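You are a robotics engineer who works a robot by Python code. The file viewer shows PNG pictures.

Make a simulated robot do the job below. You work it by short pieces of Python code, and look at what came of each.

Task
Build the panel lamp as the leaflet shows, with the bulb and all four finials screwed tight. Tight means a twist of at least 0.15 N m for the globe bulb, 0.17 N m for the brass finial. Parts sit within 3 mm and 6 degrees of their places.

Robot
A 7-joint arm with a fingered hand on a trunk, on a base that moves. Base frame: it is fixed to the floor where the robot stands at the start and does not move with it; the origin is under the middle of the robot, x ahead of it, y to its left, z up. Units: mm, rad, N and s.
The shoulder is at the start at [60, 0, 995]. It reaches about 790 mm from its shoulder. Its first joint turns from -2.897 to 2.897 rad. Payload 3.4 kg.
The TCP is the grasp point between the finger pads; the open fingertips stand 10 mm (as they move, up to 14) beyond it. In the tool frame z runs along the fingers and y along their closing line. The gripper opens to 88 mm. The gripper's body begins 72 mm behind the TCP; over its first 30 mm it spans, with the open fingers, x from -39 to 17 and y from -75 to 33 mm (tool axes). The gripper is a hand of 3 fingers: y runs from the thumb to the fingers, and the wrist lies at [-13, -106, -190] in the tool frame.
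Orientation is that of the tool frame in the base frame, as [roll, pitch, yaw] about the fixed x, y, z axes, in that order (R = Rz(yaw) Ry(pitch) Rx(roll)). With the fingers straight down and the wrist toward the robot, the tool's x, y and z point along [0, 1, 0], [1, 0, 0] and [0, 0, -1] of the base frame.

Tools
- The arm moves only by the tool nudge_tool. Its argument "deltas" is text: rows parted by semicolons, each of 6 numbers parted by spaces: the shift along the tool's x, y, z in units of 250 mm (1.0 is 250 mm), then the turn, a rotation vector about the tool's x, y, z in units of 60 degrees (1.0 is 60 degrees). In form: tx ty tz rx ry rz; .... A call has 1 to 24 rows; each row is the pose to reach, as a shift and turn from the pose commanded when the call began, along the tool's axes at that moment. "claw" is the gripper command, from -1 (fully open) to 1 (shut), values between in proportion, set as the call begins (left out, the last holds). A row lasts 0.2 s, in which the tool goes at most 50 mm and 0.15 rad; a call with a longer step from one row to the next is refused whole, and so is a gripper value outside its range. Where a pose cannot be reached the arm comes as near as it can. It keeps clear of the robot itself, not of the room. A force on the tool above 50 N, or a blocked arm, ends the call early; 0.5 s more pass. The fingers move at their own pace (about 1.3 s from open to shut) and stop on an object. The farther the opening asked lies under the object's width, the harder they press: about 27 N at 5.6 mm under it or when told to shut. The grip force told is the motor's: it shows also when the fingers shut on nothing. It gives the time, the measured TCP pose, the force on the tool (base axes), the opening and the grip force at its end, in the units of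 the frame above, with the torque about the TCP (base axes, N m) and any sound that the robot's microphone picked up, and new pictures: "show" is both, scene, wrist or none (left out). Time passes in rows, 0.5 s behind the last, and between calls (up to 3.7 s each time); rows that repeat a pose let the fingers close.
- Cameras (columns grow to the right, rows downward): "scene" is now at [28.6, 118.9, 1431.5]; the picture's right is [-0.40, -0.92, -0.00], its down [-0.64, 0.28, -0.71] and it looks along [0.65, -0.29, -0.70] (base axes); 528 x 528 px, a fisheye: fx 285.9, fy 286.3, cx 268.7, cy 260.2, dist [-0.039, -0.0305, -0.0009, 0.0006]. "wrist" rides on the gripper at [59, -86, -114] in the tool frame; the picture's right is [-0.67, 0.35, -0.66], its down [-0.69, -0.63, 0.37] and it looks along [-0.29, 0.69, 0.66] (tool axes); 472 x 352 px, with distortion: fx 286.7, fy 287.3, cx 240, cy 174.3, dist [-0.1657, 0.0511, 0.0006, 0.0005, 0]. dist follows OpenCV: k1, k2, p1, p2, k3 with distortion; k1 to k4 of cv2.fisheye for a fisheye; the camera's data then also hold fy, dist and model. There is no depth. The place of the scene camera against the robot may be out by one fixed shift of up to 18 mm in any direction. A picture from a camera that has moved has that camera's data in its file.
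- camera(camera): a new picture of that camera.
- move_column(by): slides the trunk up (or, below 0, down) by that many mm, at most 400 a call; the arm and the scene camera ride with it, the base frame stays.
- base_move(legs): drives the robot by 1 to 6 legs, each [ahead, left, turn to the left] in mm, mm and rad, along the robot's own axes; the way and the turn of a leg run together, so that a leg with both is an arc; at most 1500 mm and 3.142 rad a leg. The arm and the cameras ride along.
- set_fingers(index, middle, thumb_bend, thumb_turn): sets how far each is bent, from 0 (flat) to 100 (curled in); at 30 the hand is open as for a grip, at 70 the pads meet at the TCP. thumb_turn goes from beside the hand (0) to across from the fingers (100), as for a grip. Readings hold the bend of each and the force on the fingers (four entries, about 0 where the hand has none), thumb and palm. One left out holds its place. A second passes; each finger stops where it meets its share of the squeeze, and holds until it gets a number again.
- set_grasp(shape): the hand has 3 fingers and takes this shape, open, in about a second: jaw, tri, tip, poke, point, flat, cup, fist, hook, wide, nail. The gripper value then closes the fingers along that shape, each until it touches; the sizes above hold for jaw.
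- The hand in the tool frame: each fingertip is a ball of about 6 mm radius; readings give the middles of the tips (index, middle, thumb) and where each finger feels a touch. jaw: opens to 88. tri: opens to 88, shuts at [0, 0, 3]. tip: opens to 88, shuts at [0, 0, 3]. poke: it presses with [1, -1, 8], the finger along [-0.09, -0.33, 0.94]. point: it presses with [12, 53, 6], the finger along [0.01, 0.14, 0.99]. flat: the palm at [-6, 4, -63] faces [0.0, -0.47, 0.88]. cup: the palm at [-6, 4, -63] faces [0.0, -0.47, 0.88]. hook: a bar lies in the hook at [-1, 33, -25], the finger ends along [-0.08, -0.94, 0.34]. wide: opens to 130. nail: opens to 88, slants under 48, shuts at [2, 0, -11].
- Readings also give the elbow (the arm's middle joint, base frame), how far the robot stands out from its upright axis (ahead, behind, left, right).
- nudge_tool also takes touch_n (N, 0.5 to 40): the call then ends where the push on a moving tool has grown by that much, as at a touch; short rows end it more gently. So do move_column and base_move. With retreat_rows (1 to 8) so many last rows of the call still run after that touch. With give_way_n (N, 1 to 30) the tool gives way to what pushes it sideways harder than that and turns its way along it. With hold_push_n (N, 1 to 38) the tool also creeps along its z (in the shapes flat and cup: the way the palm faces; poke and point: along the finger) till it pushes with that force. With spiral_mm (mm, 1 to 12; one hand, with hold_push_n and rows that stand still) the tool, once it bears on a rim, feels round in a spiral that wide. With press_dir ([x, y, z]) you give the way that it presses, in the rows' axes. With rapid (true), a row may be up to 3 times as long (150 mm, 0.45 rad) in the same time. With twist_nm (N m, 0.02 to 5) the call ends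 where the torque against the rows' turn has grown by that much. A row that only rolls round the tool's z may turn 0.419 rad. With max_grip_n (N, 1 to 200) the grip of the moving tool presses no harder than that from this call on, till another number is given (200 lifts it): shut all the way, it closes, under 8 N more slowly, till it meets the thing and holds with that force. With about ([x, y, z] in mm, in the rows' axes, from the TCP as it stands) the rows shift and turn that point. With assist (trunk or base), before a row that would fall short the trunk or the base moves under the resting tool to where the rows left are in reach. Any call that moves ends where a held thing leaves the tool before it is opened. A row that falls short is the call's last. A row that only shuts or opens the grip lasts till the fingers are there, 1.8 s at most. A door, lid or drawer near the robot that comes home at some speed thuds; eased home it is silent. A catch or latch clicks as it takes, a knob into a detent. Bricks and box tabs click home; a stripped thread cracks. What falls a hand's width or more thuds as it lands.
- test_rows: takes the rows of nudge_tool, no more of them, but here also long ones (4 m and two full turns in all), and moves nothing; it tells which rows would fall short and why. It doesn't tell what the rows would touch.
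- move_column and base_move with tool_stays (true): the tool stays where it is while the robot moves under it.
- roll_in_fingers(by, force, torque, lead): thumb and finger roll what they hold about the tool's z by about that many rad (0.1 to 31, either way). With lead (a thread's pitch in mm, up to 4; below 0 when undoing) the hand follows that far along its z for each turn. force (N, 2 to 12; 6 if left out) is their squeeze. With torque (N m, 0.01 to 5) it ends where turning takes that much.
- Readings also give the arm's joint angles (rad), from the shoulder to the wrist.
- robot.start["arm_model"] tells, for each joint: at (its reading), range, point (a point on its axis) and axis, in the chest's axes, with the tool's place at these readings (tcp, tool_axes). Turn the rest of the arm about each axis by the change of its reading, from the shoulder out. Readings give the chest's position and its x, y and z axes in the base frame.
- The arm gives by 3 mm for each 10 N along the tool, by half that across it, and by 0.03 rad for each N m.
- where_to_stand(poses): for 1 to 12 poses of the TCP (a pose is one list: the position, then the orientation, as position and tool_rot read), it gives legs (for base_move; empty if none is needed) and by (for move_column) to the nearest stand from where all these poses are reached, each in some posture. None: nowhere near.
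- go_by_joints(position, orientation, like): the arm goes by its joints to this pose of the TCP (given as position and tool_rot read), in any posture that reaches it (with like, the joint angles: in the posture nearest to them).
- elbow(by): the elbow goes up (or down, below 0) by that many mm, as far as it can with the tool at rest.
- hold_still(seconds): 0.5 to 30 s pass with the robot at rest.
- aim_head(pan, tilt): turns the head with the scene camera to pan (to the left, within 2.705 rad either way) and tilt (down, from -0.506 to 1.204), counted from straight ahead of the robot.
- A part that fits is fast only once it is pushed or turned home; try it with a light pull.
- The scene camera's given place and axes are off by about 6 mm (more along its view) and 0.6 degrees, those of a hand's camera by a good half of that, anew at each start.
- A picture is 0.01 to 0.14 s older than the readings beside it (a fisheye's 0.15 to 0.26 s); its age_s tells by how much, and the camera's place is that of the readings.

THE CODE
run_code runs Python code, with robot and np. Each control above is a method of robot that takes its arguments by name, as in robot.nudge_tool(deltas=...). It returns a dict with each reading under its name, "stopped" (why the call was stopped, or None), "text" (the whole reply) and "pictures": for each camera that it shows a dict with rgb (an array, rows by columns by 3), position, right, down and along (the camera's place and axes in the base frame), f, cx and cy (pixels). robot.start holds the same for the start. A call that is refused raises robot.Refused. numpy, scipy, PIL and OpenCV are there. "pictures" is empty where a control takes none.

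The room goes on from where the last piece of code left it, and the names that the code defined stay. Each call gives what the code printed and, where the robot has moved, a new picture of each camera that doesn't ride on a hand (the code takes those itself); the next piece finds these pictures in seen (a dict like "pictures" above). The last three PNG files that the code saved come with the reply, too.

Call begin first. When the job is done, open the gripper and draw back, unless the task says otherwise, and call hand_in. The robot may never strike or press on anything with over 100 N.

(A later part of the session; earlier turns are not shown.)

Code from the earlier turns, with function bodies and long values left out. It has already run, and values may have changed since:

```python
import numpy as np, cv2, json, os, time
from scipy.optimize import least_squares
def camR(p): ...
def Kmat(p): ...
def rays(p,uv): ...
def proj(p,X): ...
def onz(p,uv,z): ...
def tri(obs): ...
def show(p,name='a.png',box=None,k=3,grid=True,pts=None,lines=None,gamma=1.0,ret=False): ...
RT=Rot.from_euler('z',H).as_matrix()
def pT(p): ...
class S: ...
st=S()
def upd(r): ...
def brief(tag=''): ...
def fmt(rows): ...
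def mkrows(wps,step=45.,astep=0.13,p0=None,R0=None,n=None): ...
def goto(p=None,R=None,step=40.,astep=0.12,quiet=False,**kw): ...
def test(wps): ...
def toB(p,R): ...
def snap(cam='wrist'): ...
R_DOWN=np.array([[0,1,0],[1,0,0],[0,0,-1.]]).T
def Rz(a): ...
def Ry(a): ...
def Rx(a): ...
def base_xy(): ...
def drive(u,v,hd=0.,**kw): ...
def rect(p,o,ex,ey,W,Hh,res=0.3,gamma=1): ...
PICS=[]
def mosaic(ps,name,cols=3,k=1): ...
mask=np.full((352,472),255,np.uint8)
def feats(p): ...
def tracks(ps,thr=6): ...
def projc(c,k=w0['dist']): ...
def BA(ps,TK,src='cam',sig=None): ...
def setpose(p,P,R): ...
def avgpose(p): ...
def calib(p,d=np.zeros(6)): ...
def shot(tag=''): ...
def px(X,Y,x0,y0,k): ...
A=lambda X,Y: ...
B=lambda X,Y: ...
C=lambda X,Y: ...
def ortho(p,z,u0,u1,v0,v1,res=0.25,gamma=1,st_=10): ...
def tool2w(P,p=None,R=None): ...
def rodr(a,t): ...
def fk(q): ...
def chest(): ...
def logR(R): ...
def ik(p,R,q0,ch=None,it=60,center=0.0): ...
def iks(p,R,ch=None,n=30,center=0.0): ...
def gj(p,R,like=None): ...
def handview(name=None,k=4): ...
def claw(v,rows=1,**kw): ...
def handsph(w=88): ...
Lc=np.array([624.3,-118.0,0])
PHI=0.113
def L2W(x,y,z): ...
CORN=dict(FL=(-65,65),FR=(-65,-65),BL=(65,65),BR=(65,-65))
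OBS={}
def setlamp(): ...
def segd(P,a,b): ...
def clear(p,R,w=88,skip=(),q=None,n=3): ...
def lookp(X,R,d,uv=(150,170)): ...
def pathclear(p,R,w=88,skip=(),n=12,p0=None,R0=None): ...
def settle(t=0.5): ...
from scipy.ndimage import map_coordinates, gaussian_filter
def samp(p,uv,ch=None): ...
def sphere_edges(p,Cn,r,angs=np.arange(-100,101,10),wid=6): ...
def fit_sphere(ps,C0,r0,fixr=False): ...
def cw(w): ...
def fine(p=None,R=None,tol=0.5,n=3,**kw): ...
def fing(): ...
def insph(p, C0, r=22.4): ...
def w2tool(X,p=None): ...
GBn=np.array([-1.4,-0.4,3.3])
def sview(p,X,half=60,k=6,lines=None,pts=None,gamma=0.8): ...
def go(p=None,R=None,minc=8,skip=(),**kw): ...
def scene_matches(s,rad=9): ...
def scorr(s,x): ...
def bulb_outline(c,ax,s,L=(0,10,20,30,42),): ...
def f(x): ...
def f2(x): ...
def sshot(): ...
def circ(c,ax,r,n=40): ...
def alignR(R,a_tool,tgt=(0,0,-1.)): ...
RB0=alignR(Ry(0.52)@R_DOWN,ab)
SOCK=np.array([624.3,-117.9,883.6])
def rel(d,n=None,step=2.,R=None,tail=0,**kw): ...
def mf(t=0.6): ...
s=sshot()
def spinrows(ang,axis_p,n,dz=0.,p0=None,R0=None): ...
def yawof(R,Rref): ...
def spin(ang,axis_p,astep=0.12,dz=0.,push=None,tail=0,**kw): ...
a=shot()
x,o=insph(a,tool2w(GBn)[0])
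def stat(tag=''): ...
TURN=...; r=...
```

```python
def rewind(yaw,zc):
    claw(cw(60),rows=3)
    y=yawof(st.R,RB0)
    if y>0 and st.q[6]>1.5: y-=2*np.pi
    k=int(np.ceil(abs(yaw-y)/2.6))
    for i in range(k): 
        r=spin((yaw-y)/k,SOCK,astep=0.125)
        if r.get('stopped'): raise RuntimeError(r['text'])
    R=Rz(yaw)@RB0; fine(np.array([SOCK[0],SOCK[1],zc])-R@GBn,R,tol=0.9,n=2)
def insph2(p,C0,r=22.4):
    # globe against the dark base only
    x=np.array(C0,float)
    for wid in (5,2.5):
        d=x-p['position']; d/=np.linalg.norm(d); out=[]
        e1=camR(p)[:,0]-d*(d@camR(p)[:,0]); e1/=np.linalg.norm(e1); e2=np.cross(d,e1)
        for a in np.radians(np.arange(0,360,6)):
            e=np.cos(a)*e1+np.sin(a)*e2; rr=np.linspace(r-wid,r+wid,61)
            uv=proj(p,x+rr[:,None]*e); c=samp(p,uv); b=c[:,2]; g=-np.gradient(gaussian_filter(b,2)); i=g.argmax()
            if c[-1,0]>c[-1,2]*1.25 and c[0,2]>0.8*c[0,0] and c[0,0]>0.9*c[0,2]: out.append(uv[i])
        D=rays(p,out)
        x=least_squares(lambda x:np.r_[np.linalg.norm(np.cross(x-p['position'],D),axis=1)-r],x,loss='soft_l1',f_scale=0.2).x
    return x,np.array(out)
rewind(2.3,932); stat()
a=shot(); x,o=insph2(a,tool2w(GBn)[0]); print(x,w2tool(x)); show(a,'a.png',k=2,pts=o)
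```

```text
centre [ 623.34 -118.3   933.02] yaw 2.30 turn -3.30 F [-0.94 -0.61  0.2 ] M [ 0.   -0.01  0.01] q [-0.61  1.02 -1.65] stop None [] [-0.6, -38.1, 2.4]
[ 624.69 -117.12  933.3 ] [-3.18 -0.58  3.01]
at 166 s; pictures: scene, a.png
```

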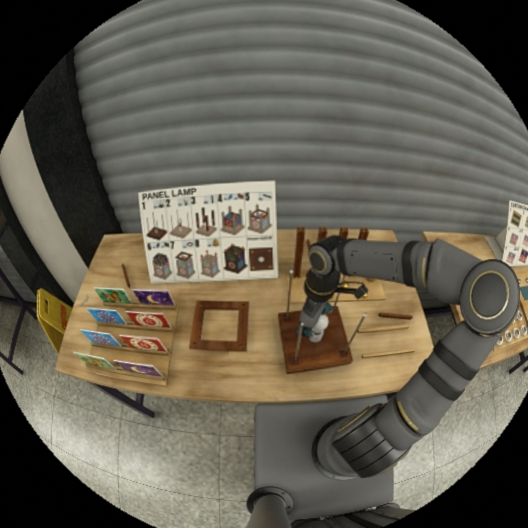

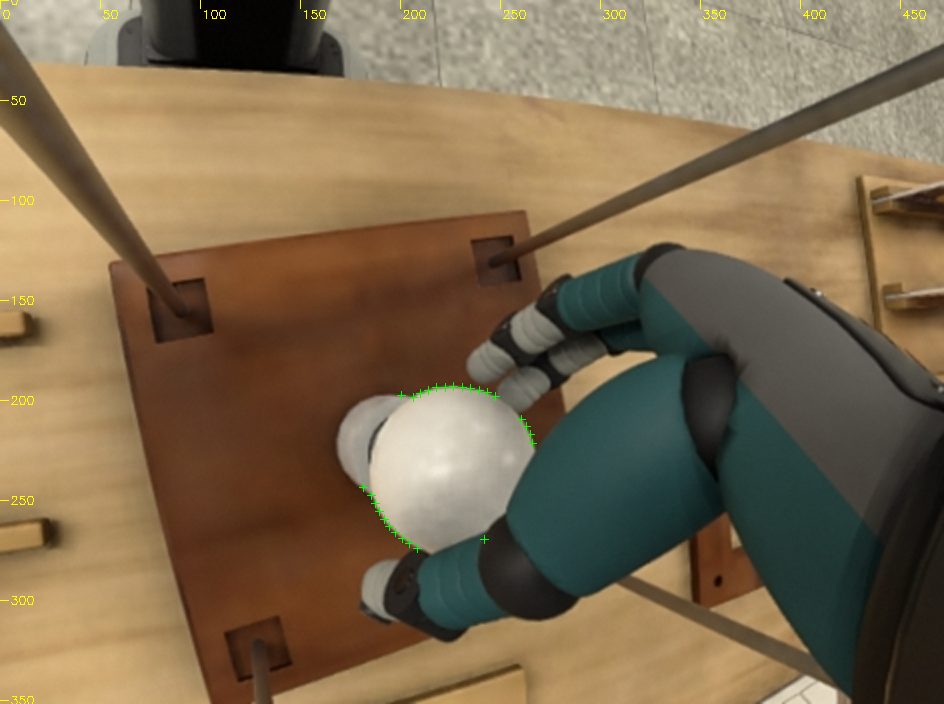

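```python
def recentre(zc):
    c=tool2w(GBn)[0]; rel(np.array([SOCK[0],SOCK[1],zc])-c,n=1,tail=1)
def stroke(push=4,tw=0.2,seg=1.17,nseg=4):
    global TURN
    claw(1,rows=4,max_grip_n=12); fing()
    for i in range(nseg):
        r=spin(-seg,SOCK,push=push,twist_nm=tw); TURN+=r['turned']; stat()
        if r.get('stopped'): return True
    return False
recentre(932.5)
done=stroke()
a=shot(); x,o=insph2(a,tool2w(GBn)[0]); print(x,w2tool(x)); show(a,'a.png',k=2,pts=o)
```

```text
w 38.7 gf 12.1 tips [[6.4, 24.7, 2.6], [-9.8, 24.2, 2.6], [-0.1, -26.2, 2.3]] ff [7.4, 4.0, 0.1, 0.1, 11.2, 0.0] bend [53.0, 53.0, 53.0, 100.0]
 centre [ 625.74 -117.21  930.12] yaw 1.13 turn -4.47 F [-1.14  2.99  3.4 ] M [0.14 0.   0.08] q [-0.35  0.74 -0.77] stop None [] [0.9, -26.5, 2.0]
 centre [ 623.73 -118.98  930.2 ] yaw -0.04 turn -5.64 F [-1.21  2.64  3.2 ] M [0.05 0.02 0.05] q [-0.25  0.58  0.29] stop None [] [0.6, -28.0, 2.6]
 centre [ 625.02 -118.02  929.5 ] yaw -1.21 turn -6.81 F [-0.52  1.52  4.  ] M [0.05 0.   0.03] q [-0.38  0.69  1.62] stop None [] [-0.5, -27.2, 2.8]
 centre [ 622.82 -117.92  928.81] yaw -2.38 turn -7.98 F [-2.6  2.6  3. ] M [-0.01 -0.01  0.04] q [-0.24  0.88  2.72] stop None [] [0.7, -26.6, 2.7]
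[ 625.89 -116.55  933.59] [-0.15 -5.37  0.49]
at 179 s; pictures: scene, a.png
```

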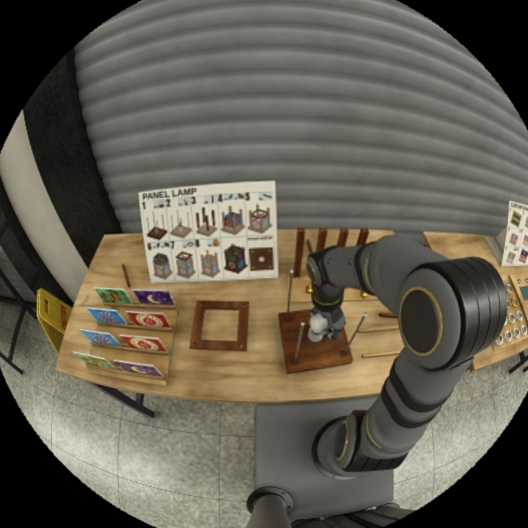

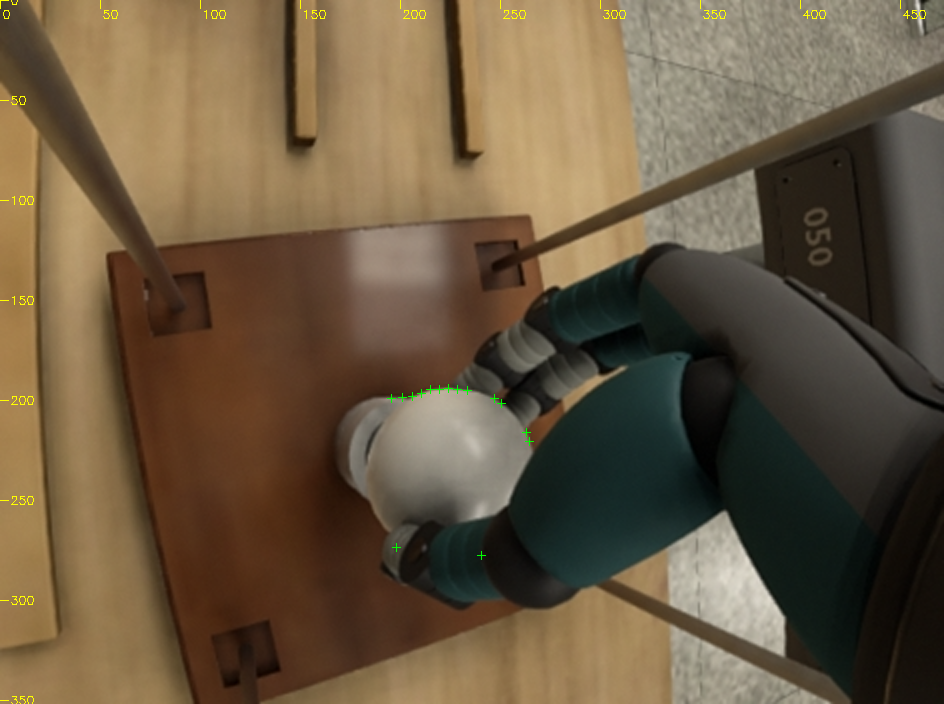

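```python
def edge_search(p,X,T,wid,pol=0,sig=1.0,wts=(1,1,1),logi=True):
    """X: n x3 points on an edge, T: n x3 tangents. returns uv found, image normals, strength"""
    uv=proj(p,X); tt=proj(p,X+T*0.5)-uv; tt/=np.linalg.norm(tt,axis=1)[:,None]+1e-9; nn=np.c_[-tt[:,1],tt[:,0]]
    s=np.arange(-wid-1.5,wid+1.51,0.25)
    P=uv[:,None,None,:]+s[None,:,None,None]*nn[:,None,None,:]+np.array([-1.5,-.75,0,.75,1.5])[None,None,:,None]*tt[:,None,None,:]
    c=samp(p,P).mean(2)
    if logi: c=np.sqrt(c+4)*16
    g=np.gradient(gaussian_filter(c,(0,sig*2,0)),axis=1)*4*np.array(wts)
    m=np.linalg.norm(g,axis=2)/np.sqrt(3) if pol==0 else pol*g.mean(2)
    m[:,:6]=-1; m[:,-6:]=-1
    i=m.argmax(1); k=np.arange(len(i)); a,b,c_=m[k,i-1],m[k,i],m[k,i+1]
    off=np.where((a>-1)&(c_>-1),0.5*(a-c_)/np.minimum(a-2*b+c_,-1e-9),0)
    ok=(uv[:,0]>4)&(uv[:,0]<p['rgb'].shape[1]-5)&(uv[:,1]>4)&(uv[:,1]<p['rgb'].shape[0]-5)&(i>6)&(i<len(s)-7)
    return uv+(s[i]+off*0.25)[:,None]*nn,nn,np.where(ok,b,0)
def handmask(w=None):
    m=np.full((352,472),255,np.uint8)
    cv2.fillPoly(m,[np.array([(225,175),(270,135),(330,115),(400,130),(472,185),(472,352),(415,352),(360,265),(240,325),(190,345),(160,335),(165,280),(195,230),(215,205)],np.int32)],0)
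    return m
HM=handmask()
def fit_edges(ps,model,x0,wids=(4,2.5,1.5),thr=2.0,prior=None,usemask=True,fs=0.25,ret=False):
    """model(x,p)-> X,T (points on edges, tangents)"""
    x=np.array(x0,float)
    for wid in wids:
        E=[]
        for p in ps:
            X,T=model(x,p); uv,nn,g=edge_search(p,X,T,wid); ok=g>thr
            if usemask and p['model']!='fisheye':
                ij=np.clip(uv.round().astype(int),0,[471,351]); ok&=HM[ij[:,1],ij[:,0]]>0
            E.append((p,uv,nn,ok))
        def f(x):
            r=[((proj(p,model(x,p)[0])-uv)*nn).sum(1)[ok] for p,uv,nn,ok in E]
            if prior is not None: r.append((x-np.array(x0))/np.array(prior)*0.3)
            return np.concatenate(r)
        s=least_squares(f,x,loss='cauchy',f_scale=fs*max(1,wid/1.5),x_scale='jac'); x=s.x
    info=(len(s.fun),round(float(np.median(np.abs(s.fun))),2))
    return (x,info,E) if ret else (x,info)
def segs2pts(segs,ds=2.,trim=1.5):
    X=[];T=[]
    for a,b in segs:
        a=np.array(a,float);b=np.array(b,float);L=np.linalg.norm(b-a);t=(b-a)/L
        n=max(2,int((L-2*trim)/ds)+1)
        for s in np.linspace(trim,L-trim,n): X.append(a+t*s);T.append(t)
    return np.array(X),np.array(T)
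def square(cx,cy,h,z): 
    c=[(cx-h,cy-h,z),(cx+h,cy-h,z),(cx+h,cy+h,z),(cx-h,cy+h,z)]; return [(c[i],c[(i+1)%4]) for i in range(4)]
RX,RTn=segs2pts(square(0,0,10,0),2,2)
def m_recess(x,p):  # x: u,v,phi,z,half,pitch
    R=Rz(x[2]); X=np.concatenate([RX*x[4]/10+np.array([a,b,0])*x[5]/130 for a,b in CORN.values()])
    return X@R.T+[x[0],x[1],x[3]],np.tile(RTn,(4,1))@R.T
claw(cw(60),rows=3); settle(); v1=shot()
y=yawof(st.R,RB0); spin(1.6,SOCK); settle(); v2=shot(); spin(1.6,SOCK); settle(); v3=shot(); spin(1.45,SOCK); settle(); v4=shot()
V=[v1,v2,v3,v4]
print(fit_edges([PICS[i] for i in (0,1,2,3,4,6,7)],m_recess,[624.3,-118,PHI,851.5,10.5,130]))
print(fit_edges(V,m_recess,[624.3,-118,PHI,851.5,10.5,130]))
O=[(v,insph2(v,[624.3,-118,931])[1]) for v in V]
s=least_squares(lambda x:np.concatenate([np.linalg.norm(np.cross(x[:3]-v['position'],rays(v,o)),axis=1)-x[3] for v,o in O]),[624,-118,931,22.4],loss='cauchy',f_scale=0.3); print(s.x)
```

```text
(array([ 624.19, -118.03,    0.11,  852.19,   10.47,  129.94]), (846, 0.12))
(array([ 624.03, -117.22,    0.11,  855.2 ,   10.32,  128.13]), (409, 0.24))
[ 624.23 -117.33  930.03   22.28]
at 193 s; pictures: scene
```

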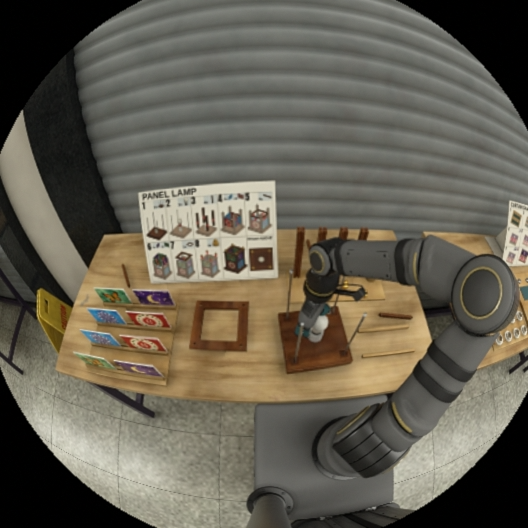

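```python
SOCK[:2]=[624.0,-117.2]
def measure_bulb(V):
    O=[(v,insph2(v,[624.1,-117.3,ZB])[1]) for v in V]
    s=least_squares(lambda x:np.concatenate([np.linalg.norm(np.cross(x[:3]-v['position'],rays(v,o)),axis=1)-x[3] for v,o in O]),[624,-118,ZB,22.4],loss='cauchy',f_scale=0.3); return s.x
ZB=930.
R=Rz(2.3)@RB0; fine(np.array([SOCK[0],SOCK[1],ZB])-R@GBn,R,tol=0.9,n=2)
done=stroke(push=3)
print(done)
```

```text
w 39.0 gf 12.0 tips [[5.5, 24.7, 2.6], [-10.6, 25.2, 3.8], [0.2, -25.9, 2.5]] ff [7.5, 4.2, 0.1, 0.0, 10.3, 0.0] bend [53.0, 52.0, 52.0, 100.0]
 centre [ 623.03 -116.48  929.51] yaw 1.14 turn -9.14 F [-0.48  1.42  1.9 ] M [0.05 0.   0.05] q [-0.23  0.73 -0.85] stop None [] [0.2, -25.9, 2.5]
 centre [ 624.3  -117.01  928.91] yaw -0.03 turn -10.31 F [1.47 1.15 1.5 ] M [ 0.02 -0.05  0.02] q [-0.19  0.57  0.25] stop None [] [0.2, -25.9, 2.5]
 centre [ 625.42 -116.84  928.12] yaw -1.21 turn -11.49 F [ 1.37 -2.25  2.3 ] M [-0.06 -0.05 -0.02] q [-0.34  0.67  1.58] stop None [] [0.8, -26.2, 1.7]
 centre [ 622.81 -118.58  928.32] yaw -2.37 turn -12.65 F [0.18 0.62 2.1 ] M [-0.04  0.04 -0.01] q [-0.22  0.85  2.7 ] stop None [] [1.5, -26.8, 1.7]
False
at 207 s; pictures: scene
```

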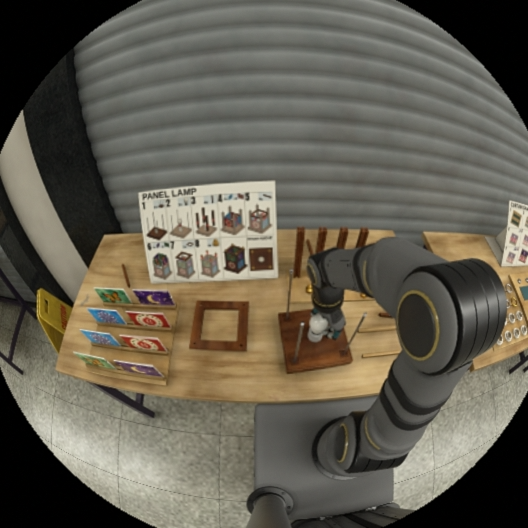

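```python
SPINV=list(V)
def back_and_measure():
    global ZB
    claw(cw(60),rows=3); settle(); V=[shot()]
    y=yawof(st.R,RB0); k=3
    for i in range(k):
        spin((2.3-y)/k,SOCK); settle(); V.append(shot())
    SPINV.extend(V)
    x=measure_bulb(V); print('bulb',x); ZB=x[2]
    R=Rz(2.3)@RB0; fine(np.array([SOCK[0],SOCK[1],ZB])-R@GBn,R,tol=0.9,n=2)
    return V
V=back_and_measure()
done=stroke(push=3); print(done)
```

```text
bulb [ 623.68 -117.63  925.54   22.62]
w 39.2 gf 12.2 tips [[4.8, 24.8, 2.5], [-9.8, 25.2, 2.7], [-0.4, -26.1, 2.2]] ff [7.7, 4.7, 0.0, 0.0, 10.8, 0.1] bend [53.0, 52.0, 53.0, 100.0]
 centre [ 622.9  -117.19  923.61] yaw 1.13 turn -13.82 F [0.76 1.29 3.9 ] M [ 0.04 -0.    0.05] q [-0.17  0.69 -0.91] stop None [] [0.3, -27.5, 1.3]
 centre [ 624.32 -116.79  923.11] yaw -0.04 turn -14.99 F [-0.63  1.25  3.3 ] M [ 0.04 -0.03  0.05] q [-0.18  0.55  0.25] stop None [] [0.3, -27.5, 1.3]
 centre [ 624.79 -117.45  921.51] yaw -1.21 turn -16.16 F [2.88 1.41 3.6 ] M [-0.02 -0.04  0.01] q [-0.34  0.66  1.59] stop None [] [0.3, -27.5, 1.3]
 centre [ 623.4  -118.98  921.42] yaw -2.38 turn -17.33 F [ 2.35 -0.43  1.9 ] M [-0.08  0.02  0.05] q [-0.2   0.84  2.68] stop None [] [0.4, -28.2, 2.0]
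False
at 234 s; pictures: scene
```

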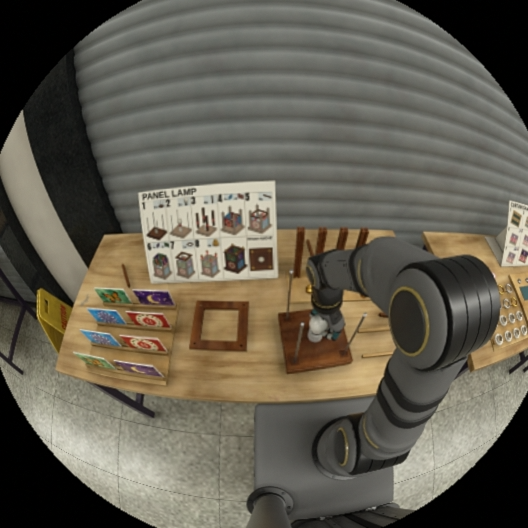

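```python
ZB=923
V=back_and_measure()
show(V[-1],'a.png',k=2)
done=stroke(push=3); print(done)
```

```text
bulb [ 624.5  -116.99  923.14   22.45]
w 39.2 gf 12.3 tips [[4.8, 25.3, 2.6], [-9.5, 26.6, 2.5], [0.9, -26.4, 2.4]] ff [7.6, 4.3, 0.0, 0.1, 10.5, 0.0] bend [52.0, 52.0, 52.0, 100.0]
 centre [ 622.59 -117.21  921.91] yaw 1.13 turn -18.50 F [-1.39  2.56  2.8 ] M [0.05 0.01 0.09] q [-0.13  0.68 -0.95] stop None [] [-0.5, -26.9, 2.2]
 centre [ 624.38 -118.15  921.51] yaw 0.44 turn -19.19 F [0.38 0.38 1.5 ] M [0.16 0.03 0.3 ] q [-0.09  0.57 -0.31] stop stopped in row 7: the torque grew by the amount asked; the commanded pose is now the measured one [] [-0.5, -26.9, 2.2]
True
at 256 s; pictures: scene, a.png
```

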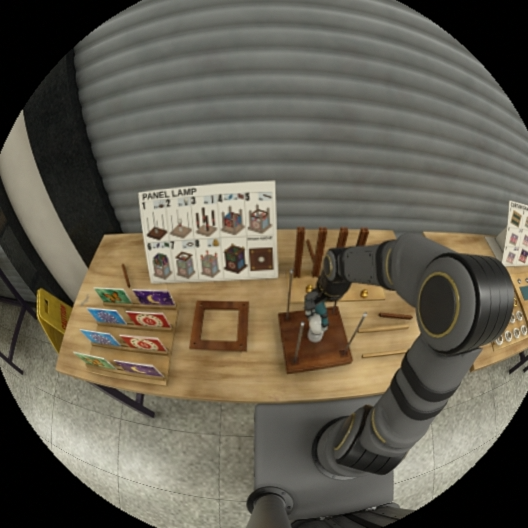

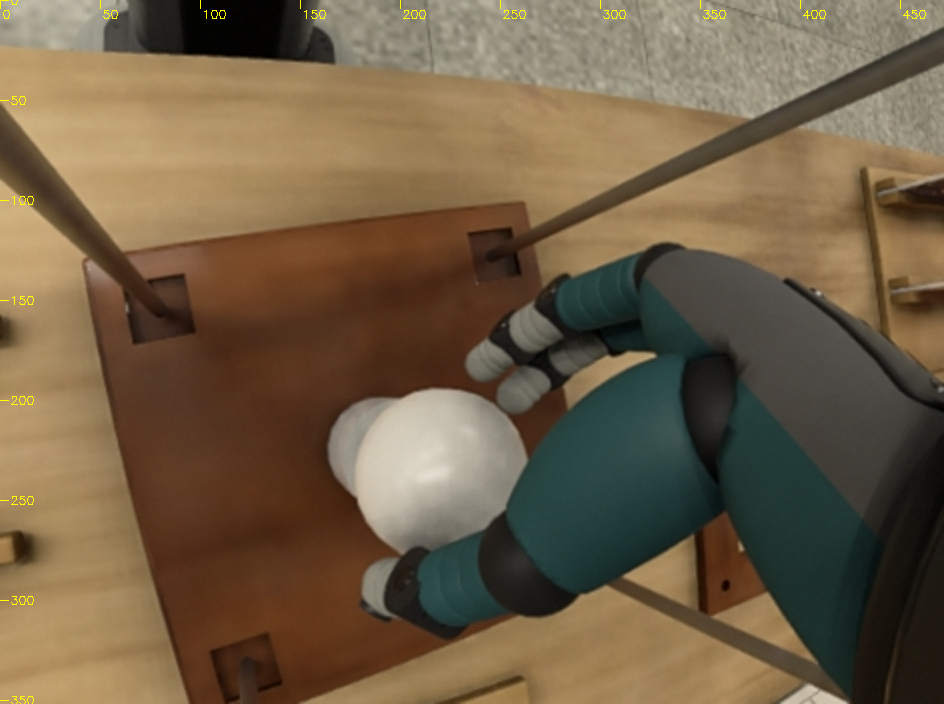

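```python
Ms=[]
for i in range(4): settle(); Ms.append(st.M.copy())
print(np.array(Ms), st.F); fing()
claw(cw(62),rows=3); settle(); brief(); V=[shot()]
for a_ in (1.5,-1.5,-1.5,-1.3):
    spin(a_,SOCK); settle(); V.append(shot())
print(measure_bulb(V))
np.set_printoptions(precision=3)
print(fit_edges(V,m_recess,[624.1,-117.5,PHI,852,10.5,130]))
print(fit_edges(SPINV,m_recess,[624.1,-117.5,PHI,852,10.5,130]))
np.set_printoptions(precision=2)
spin(2.4,SOCK); go(st.p+[0,0,200],skip=[],minc=5); TIGHTV=V
```

```text
[[ 0.17  0.02  0.25]
 [ 0.14 -0.01  0.27]
 [ 0.17  0.01  0.27]
 [ 0.17 -0.01  0.22]] [0.81 0.66 0.9 ]
w 37.9 gf 12.0 tips [[5.7, 24.0, 3.2], [-9.0, 25.2, 3.8], [-0.5, -26.9, 2.2]] ff [9.1, 4.0, 0.0, 0.0, 11.4, 0.0] bend [54.0, 53.0, 54.0, 100.0]
 p [ 624.5 -114.3  923.5] z [-0.43 -0.17 -0.89] y [ 0.8   0.39 -0.46] F [0.  0.4 1. ] M [-0.    0.03 -0.01] w 64.6 gf 0.2 stop None
[ 623.88 -117.03  921.94   22.59]
(array([ 623.613, -116.916,    0.108,  852.182,   10.418,  129.438]), (404, 0.34))
(array([ 624.073, -117.287,    0.111,  854.809,   10.298,  128.261]), (1176, 0.41))
goto err 1.3 0.006 p [ 623.9 -116.5 1123.9] z [-0.47  0.02 -0.88] y [ 0.88  0.05 -0.47] F [-0.2 -0.7  0. ] M [0.03 0.   0.  ] w 64.7 gf 0.0 stop None
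at 280 s; pictures: scene
```

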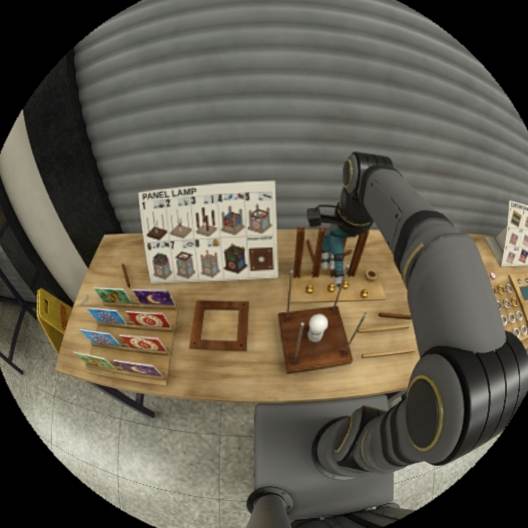

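```python
OBS['bulb']=(L2W(0,0,860),L2W(0,0,922),22.5)
mask=np.minimum(mask,HM); cv2.circle(mask,(222,232),50,0,-1)
use=PICS[:20]+SPINV+TIGHTV
for p in use: setpose(p,*avgpose(p))
TK2=tracks(use); print(len(TK2),np.bincount([a for t in TK2 for a,b in t[1]]))
x,X=BA(use,TK2,'cam',(0.3,0.6)); print(x[6:].reshape(-1,6)[20:].mean(0),x[6:].reshape(-1,6).std(0))
for p in use: calib(p)
G=[[PICS[i] for i in (0,1,2,3,4,6,7)],SPINV,TIGHTV]
def edgeobs(ps,model,x,wid=2.5):
    E=[]
    for p in ps:
        X,T=model(x,p); uv,nn,g=edge_search(p,X,T,wid); ok=g>2
        ij=np.clip(uv.round().astype(int),0,[471,351]); ok&=HM[ij[:,1],ij[:,0]]>0; E.append((uv,nn,ok))
    return E
for p in SPINV[:6]+TIGHTV:
    xx,info=fit_edges([p],lambda x,p:m_recess([x[0],x[1],x[2],x[3],10.47,130],p),[624.1,-117.5,PHI,852])
    print(p['id'],round(yawof(p['tR'],RB0),2),xx,round(xx[2],4),info,(np.r_[xx[:2],xx[3]]-[624.1,-117.4,852.2])@camR(p))
```

```text
1006 [ 98 167 234 102  82  51  85  66  49 220 373 293 240 327 308 118 252  20  12  20  59  77  83  61  59  75  84  58  59  73  75  53  61  40  56  51  63]
cam (0.3, 0.6) median res 0.179 corr [ 1.9  -0.72  0.95  3.95 -5.25 -0.93] sd [0.18 0.12 0.28 0.36 0.37 0.4 ]
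[ 0.02 -0.02  0.02  0.08 -0.   -0.02] [0.33 0.29 0.24 0.44 0.46 0.48]
28 -2.38 [ 623.04 -116.83    0.11  852.13] 0.1108 (103, 0.12) [0.98 0.52 0.48]
29 -0.78 [ 623.67 -117.76    0.11  851.44] 0.1087 (103, 0.12) [0.04 0.46 0.82]
30 0.82 [ 624.76 -117.58    0.11  852.05] 0.1091 (98, 0.1) [0.54 0.19 0.4 ]
31 2.27 [ 624.95 -116.67    0.11  851.48] 0.1111 (104, 0.1) [0.47 0.8  0.95]
32 -2.37 [ 622.73 -117.15    0.11  852.27] 0.11 (101, 0.11) [1.3  0.18 0.46]
33 -0.82 [ 623.23 -117.91    0.11  851.33] 0.1106 (102, 0.12) [0.19 0.88 0.98]
40 0.43 [ 623.72 -116.87    0.11  851.27] 0.1088 (83, 0.13) [-0.88 -0.3   0.66]
41 1.93 [ 625.05 -116.32    0.11  851.45] 0.1102 (76, 0.1) [0.99 0.42 1.21]
42 0.43 [ 624.05 -118.13    0.11  851.06] 0.11 (80, 0.1) [-0.23  0.76  1.1 ]
43 -1.07 [ 623.04 -117.41    0.11  851.52] 0.1093 (87, 0.13) [0.06 1.04 0.7 ]
44 -2.37 [ 623.65 -117.06    0.11  851.51] 0.1103 (100, 0.13) [0.17 0.36 0.8 ]
at 280 s; pictures: none, as the robot has not moved
```

```python
CORR=x[:6].copy(); CORR[2]-=0.1
for p in PICS: calib(p)
print(fit_edges(G[0],m_recess,[624.3,-118,PHI,851.5,10.5,130]))
xx,info=fit_edges(TIGHTV,m_recess,[624.1,-117.5,PHI,852,10.5,130]); print(xx,xx[2],info)
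xx,info=fit_edges(SPINV,m_recess,[624.1,-117.5,PHI,852,10.5,130]); print(xx,xx[2],info)
Lc[:2]=[623.9,-117.3]; PHI=0.11; setlamp()
claw(cw(42))
go([800,-100,1130],R_DOWN,quiet=True); go([848,-82,1075],R_DOWN,quiet=True); settle(); a=shot('post')
go([850,-82,1040],R_DOWN,quiet=True); settle(); b=shot('post'); print(st.q)
c=proj(b,[850.3,-84,1024])[0]
mosaic([show(b,k=1.7,ret=True),show(b,box=(c[0]-50,c[1]-40,c[0]+50,c[1]+40),k=7.5,ret=True,gamma=0.6,pts=proj(b,[[850.3+i,-84+j,1024] for i in(-10,10) for j in (-10,10)]))],'a.png',cols=2)
```

```text
(array([ 623.96, -117.69,    0.11,  853.03,   10.52,  129.93]), (850, 0.27))
[ 623.88 -117.42    0.11  851.77   10.47  129.99] 0.11104095945029138 (395, 0.25)
[ 624.05 -117.25    0.11  853.12   10.39  129.36] 0.11088687649252088 (1184, 0.36)
[ 0.17  0.47  0.39  1.55 -0.5   0.55  0.48]
at 286 s; pictures: scene, a.png
```

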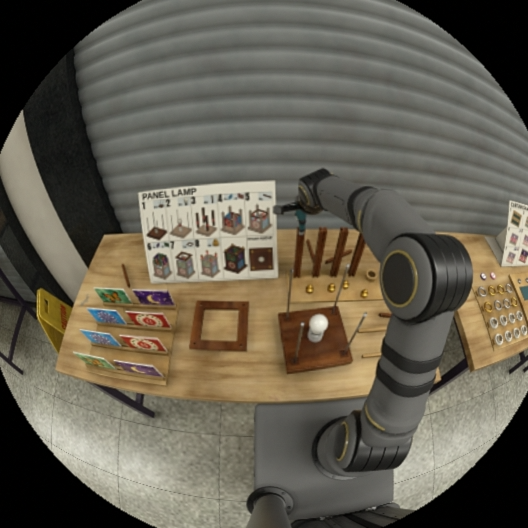

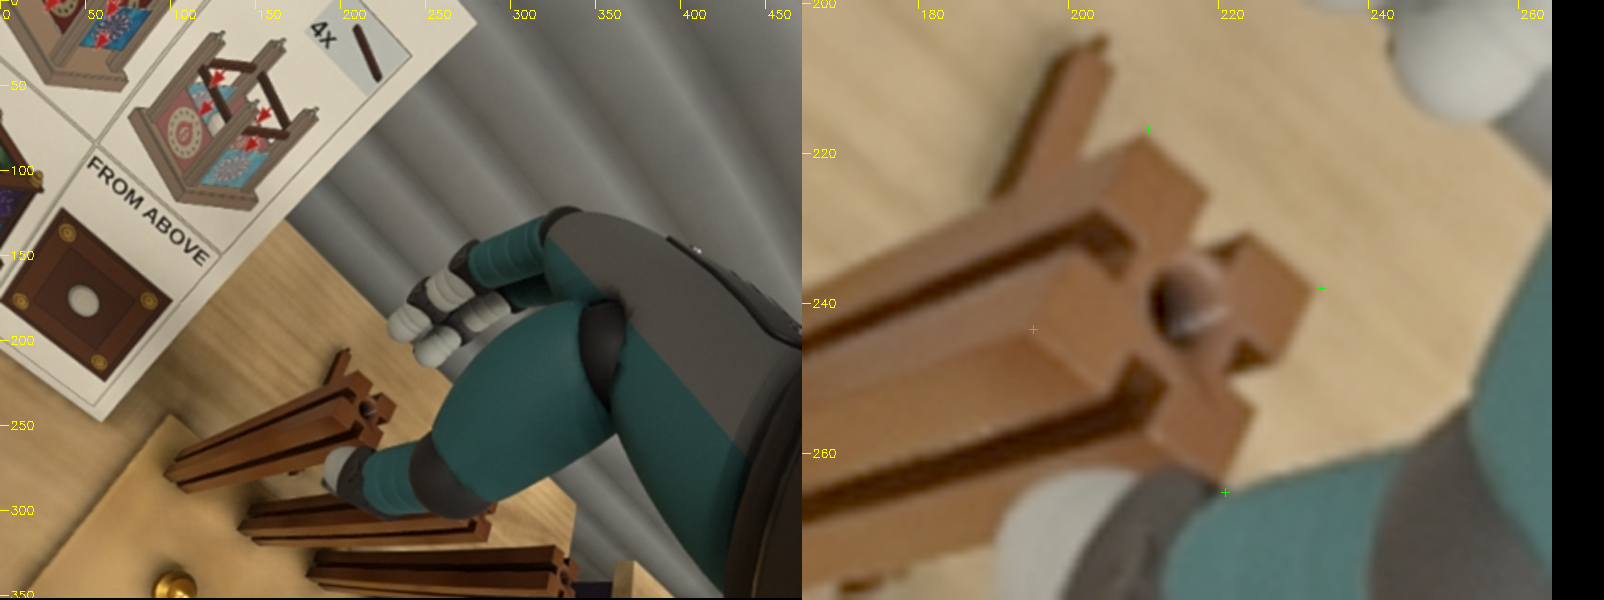

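```python
def post_outline(h=10,g=2,d=5):
    q=[(h,-h),(h,-g),(h-d,-g),(h-d,g),(h,g)]
    return np.array([Rz(k*np.pi/2)@np.array([a,b,0.]) for k in range(4) for a,b in q])
def m_ptop(x,p): # u,v,z,yaw,h,g,d
    o=post_outline(*x[4:7]); X=[];T=[]
    for i in range(20):
        a,b=o[i],o[(i+1)%20]; t=(b-a)/np.linalg.norm(b-a)
        for s in ((0.25,0.5,0.75) if i%5 in (0,4) else (0.4,0.6)): X.append(a+(b-a)*s);T.append(t)
    R=Rz(x[3]); return np.array(X)@R.T+x[:3],np.array(T)@R.T
for ps in ([a],[b],[a,b,PICS[4],PICS[6]]):
    print(fit_edges(ps,m_ptop,[850.3,-84,1024,0,10,2,5],wids=(2.5,1.5),prior=[5,5,0.3 if len(ps)==1 else 5,1,1,1,1],usemask=False))
```

```text
(array([ 849.84,  -84.27, 1024.  ,    0.  ,   10.06,    2.  ,    4.56]), (48, 0.1))
(array([ 849.76,  -83.48, 1024.  ,    0.  ,   10.04,    2.06,    4.64]), (51, 0.09))
(array([ 849.53,  -83.41, 1024.74,    0.  ,   10.07,    1.91,    4.46]), (185, 0.3))
at 286 s; pictures: none, as the robot has not moved
```

```python
def grab_post(u,v,name):
    go([u,v+1.3,1012],R_DOWN,skip=[name],step=12,touch_n=5,quiet=True); print(fine([u,v+1.3,1012],R_DOWN,tol=0.8,n=2))
    claw(1,rows=5,max_grip_n=22); fing(); brief()
grab_post(849.7,-83.7,'P1')
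a=shot('post held'); del OBS['P1']
r=rel([0,0,30],step=3,touch_n=6); brief(); fing(); b=shot('post held')
mosaic([a,b],'a.png',cols=2,k=1.8)
```

```text
[-1.84  0.61 -0.1 ]
w 8.6 gf 21.9 tips [[3.3, 7.4, 3.4], [-10.5, 7.9, 2.9], [0.4, -13.5, 2.5]] ff [14.5, 6.7, 0.0, 0.0, 25.4, 0.0] bend [69.0, 69.0, 62.0, 100.0]
 p [ 848.7  -82.4 1011.8] z [-0.01  0.   -1.  ] y [ 1.   -0.   -0.01] F [ 1.  -0.6  0.3] M [ 0.   -0.03  0.03] w 8.6 gf 21.9 stop None
 p [ 847.8  -83.  1012.5] z [-0.01  0.   -1.  ] y [ 1.   -0.   -0.01] F [ 1.4 -0.3  0.9] M [-0.01 -0.02 -0.02] w 8.0 gf 21.8 stop stopped in row 3: the force on the tool changed by as much as was asked; the commanded pose now lies on the row's line, as far along as the tool got
w 8.0 gf 21.8 tips [[6.1, 7.6, 3.5], [-10.5, 7.9, 2.9], [0.4, -13.5, 2.5]] ff [13.8, 8.4, 0.1, 0.0, 26.8, 0.0] bend [69.0, 69.0, 62.0, 100.0]
at 292 s; pictures: scene, a.png
```

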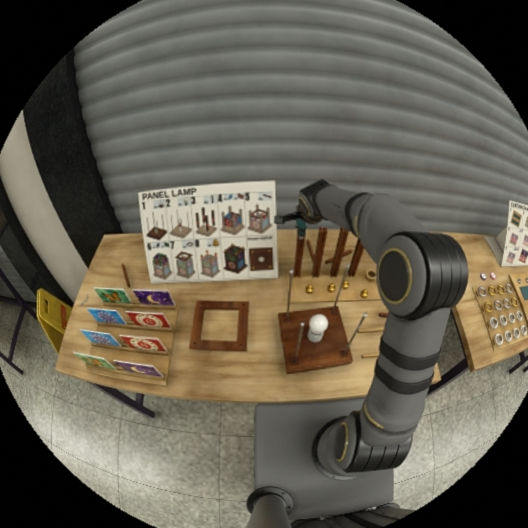

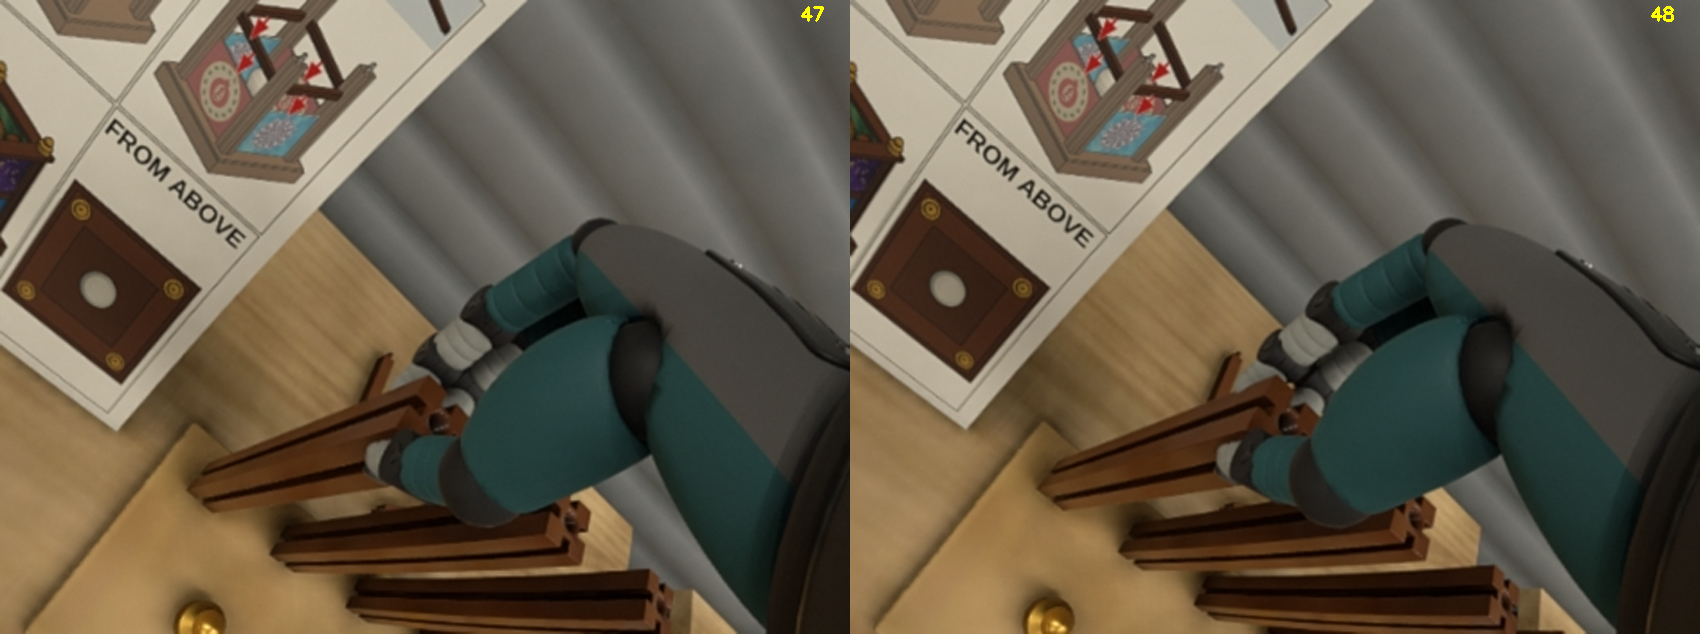

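```python
print(st.r['text'])
print(mf(1.0))
b=shot()
show(b,'a.png',box=(90,170,310,310),k=6.5,gamma=0.55,pts=proj(b,tool2w(st.r['fingertips'])),lines=[proj(b,np.array([[849.7+i,-83.7+j,z] for i,j in ((-10,-10),(-10,10),(10,10),(10,-10),(-10,-10))])) for z in (824.5,1024.5)])
s=sshot(); show(s,'b.png',box=(260,170,380,300),k=7,gamma=0.7)
```

```text
clock: 292.1
position: [751.0, -402.1, 1012.5]
tool_rot: [-3.136, 0.0, 1.175]
force: [1.2, -0.8, 0.9]
moment: [-0.02, -0.01, -0.02]
grip_width: 8.0
gripper_force: 21.8
shape: jaw
bend: [69.0, 69.0, 62.0, 100.0]
finger forces: [13.8, 8.4, 0.1, 0.0, 26.8, 0.0]
fingertips: [[6.1, 7.6, 3.5], [-10.5, 7.9, 2.9], [0.4, -13.5, 2.5]]
touch: [[5.8, 5.3, 2.8], [-10.3, 3.9, 3.0], [-0.1, -12.4, 2.4]]
joint angles: [0.145, 0.499, 0.354, 1.592, -0.524, 0.483, 0.508]
elbow: [360.0, -327.7, 1320.6]
joints allow a turn about the tool's z of: [1.571, -1.571]
trunk travel left (down, up): [-579.0, 11.0]
robot x, y, heading: [170.3, -237.0, -0.394]
stands out: [643.0, 275.0, 277.0, 281.0]
chest position: [169.8, -235.6, 1105.1]
chest axes: [[0.9224, -0.3863, 0.0], [0.3863, 0.9224, -0.0006], [0.0002, 0.0006, 1.0]]
head pan, tilt: [-0.002, 0.85]
stopped in row 3: the force on the tool changed by as much as was asked; the commanded pose now lies on the row's line, as far along as the tool got
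[ 1.53 -0.04  0.62]
at 293 s; pictures: scene, a.png, b.png
```

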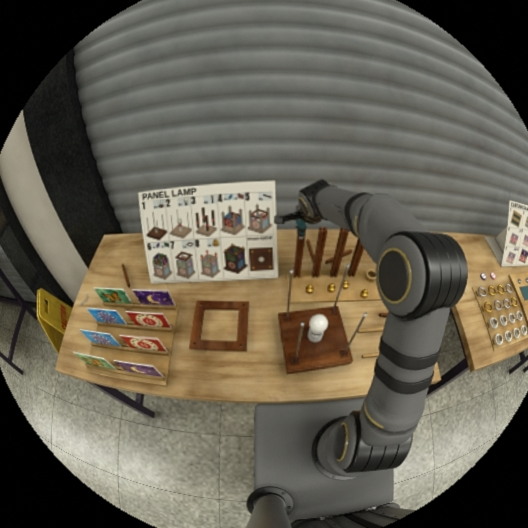

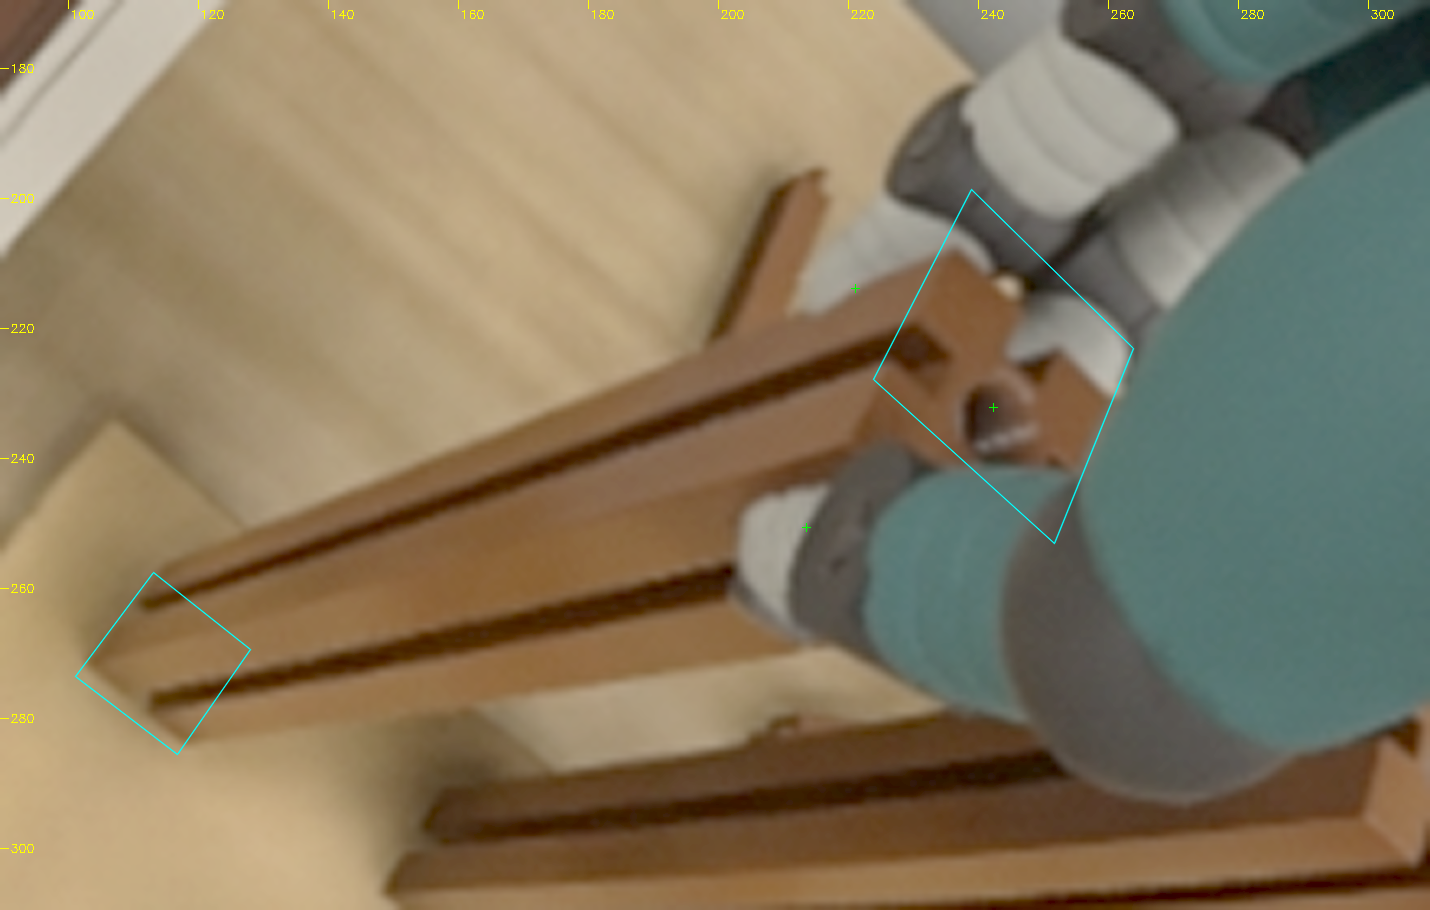

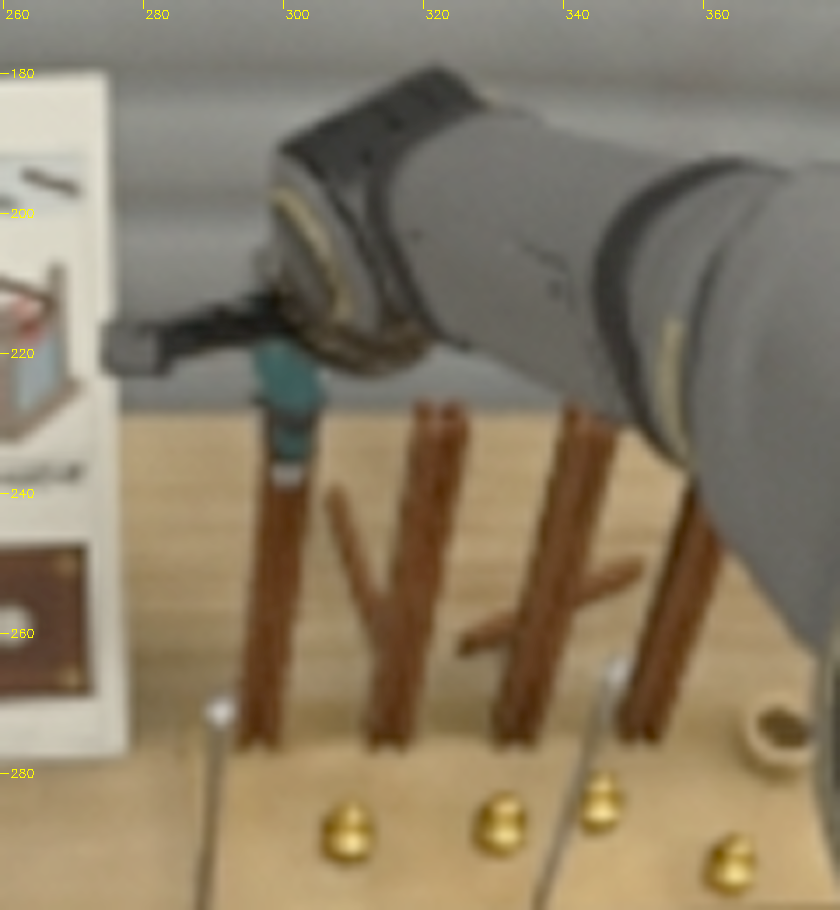

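```python
PL=200.
def postR(x):
    top=np.array([x[0],x[1],x[2]]); d=np.array([x[3],x[4],-1.]); d/=np.linalg.norm(d)
    return top,alignR(Rz(x[5]),np.array([0,0,-1.]),d)
def m_post(x,p,s0=25,s1=195,top=False,bot=True):
    # x: top centre(3), lean of the foot per unit length(2), yaw ; world frame
    t,R=postR(x); c=R.T@(p['position']-t); X=[];T=[]
    if 'vis' not in p or p.get('visx') is None: pass
    sx,sy=m_post.sg.get(id(p),(np.sign(c[0]),np.sign(c[1])))
    m_post.sg[id(p)]=(sx,sy)
    L=[(10*sx,-10*sy),(-10*sx,10*sy),(10*sx,2),(10*sx,-2),(2,10*sy),(-2,10*sy)]
    for a,b in L:
        for s in np.arange(s0,s1+.1,5): X.append((a,b,-s));T.append((0,0,1))
    if bot:
        for w in (-8,-6.5,-5,-3.8,3.8,5,6.5,8):
            for rep in range(2):
                X.append((10*sx,w,-PL));T.append((0,1,0)); X.append((w,10*sy,-PL));T.append((1,0,0))
    return np.array(X)@R.T+t,np.array(T,float)@R.T
m_post.sg={}
def postlines(p,x):
    t,R=postR(x); o=post_outline(10,2,4.5); o=np.r_[o,o[:1]]
    return [proj(p,(o-[0,0,z])@R.T+t) for z in (0,PL)]
def m_ptop2(x,p):
    t,R=postR(x); X,T=m_ptop(np.r_[0,0,0,0,10,2,4.5],p); return X@R.T+t,T@R.T
def m_pall(x,p):
    a,b=m_post(x,p); c,d=m_ptop2(x,p); return np.r_[a,c,c],np.r_[b,d,d]
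np.set_printoptions(precision=3)
x,info,E=fit_edges([b],m_pall,[845,-84,1025,0.025,0,0],wids=(3,2,1.2),usemask=False,prior=[5,5,3,.1,.1,.1],ret=True); print(x,info)
t,R=postR(x); print('foot',t-R[:,2]*PL,'top in tool',w2tool(t),'foot in tool',w2tool(t-R[:,2]*PL))
show(b,'a.png',box=(90,170,310,310),k=6.5,gamma=0.55,pts=E[0][1][E[0][3]],lines=postlines(b,x))
np.set_printoptions(precision=2)
```

```text
[ 844.033  -84.596 1024.369    0.039    0.003   -0.02 ] (293, 0.11)
foot [851.75  -84.003 824.519] top in tool [ -3.048  -4.437 -11.144] foot in tool [ -2.442   4.397 188.66 ]
at 293 s; pictures: a.png
```

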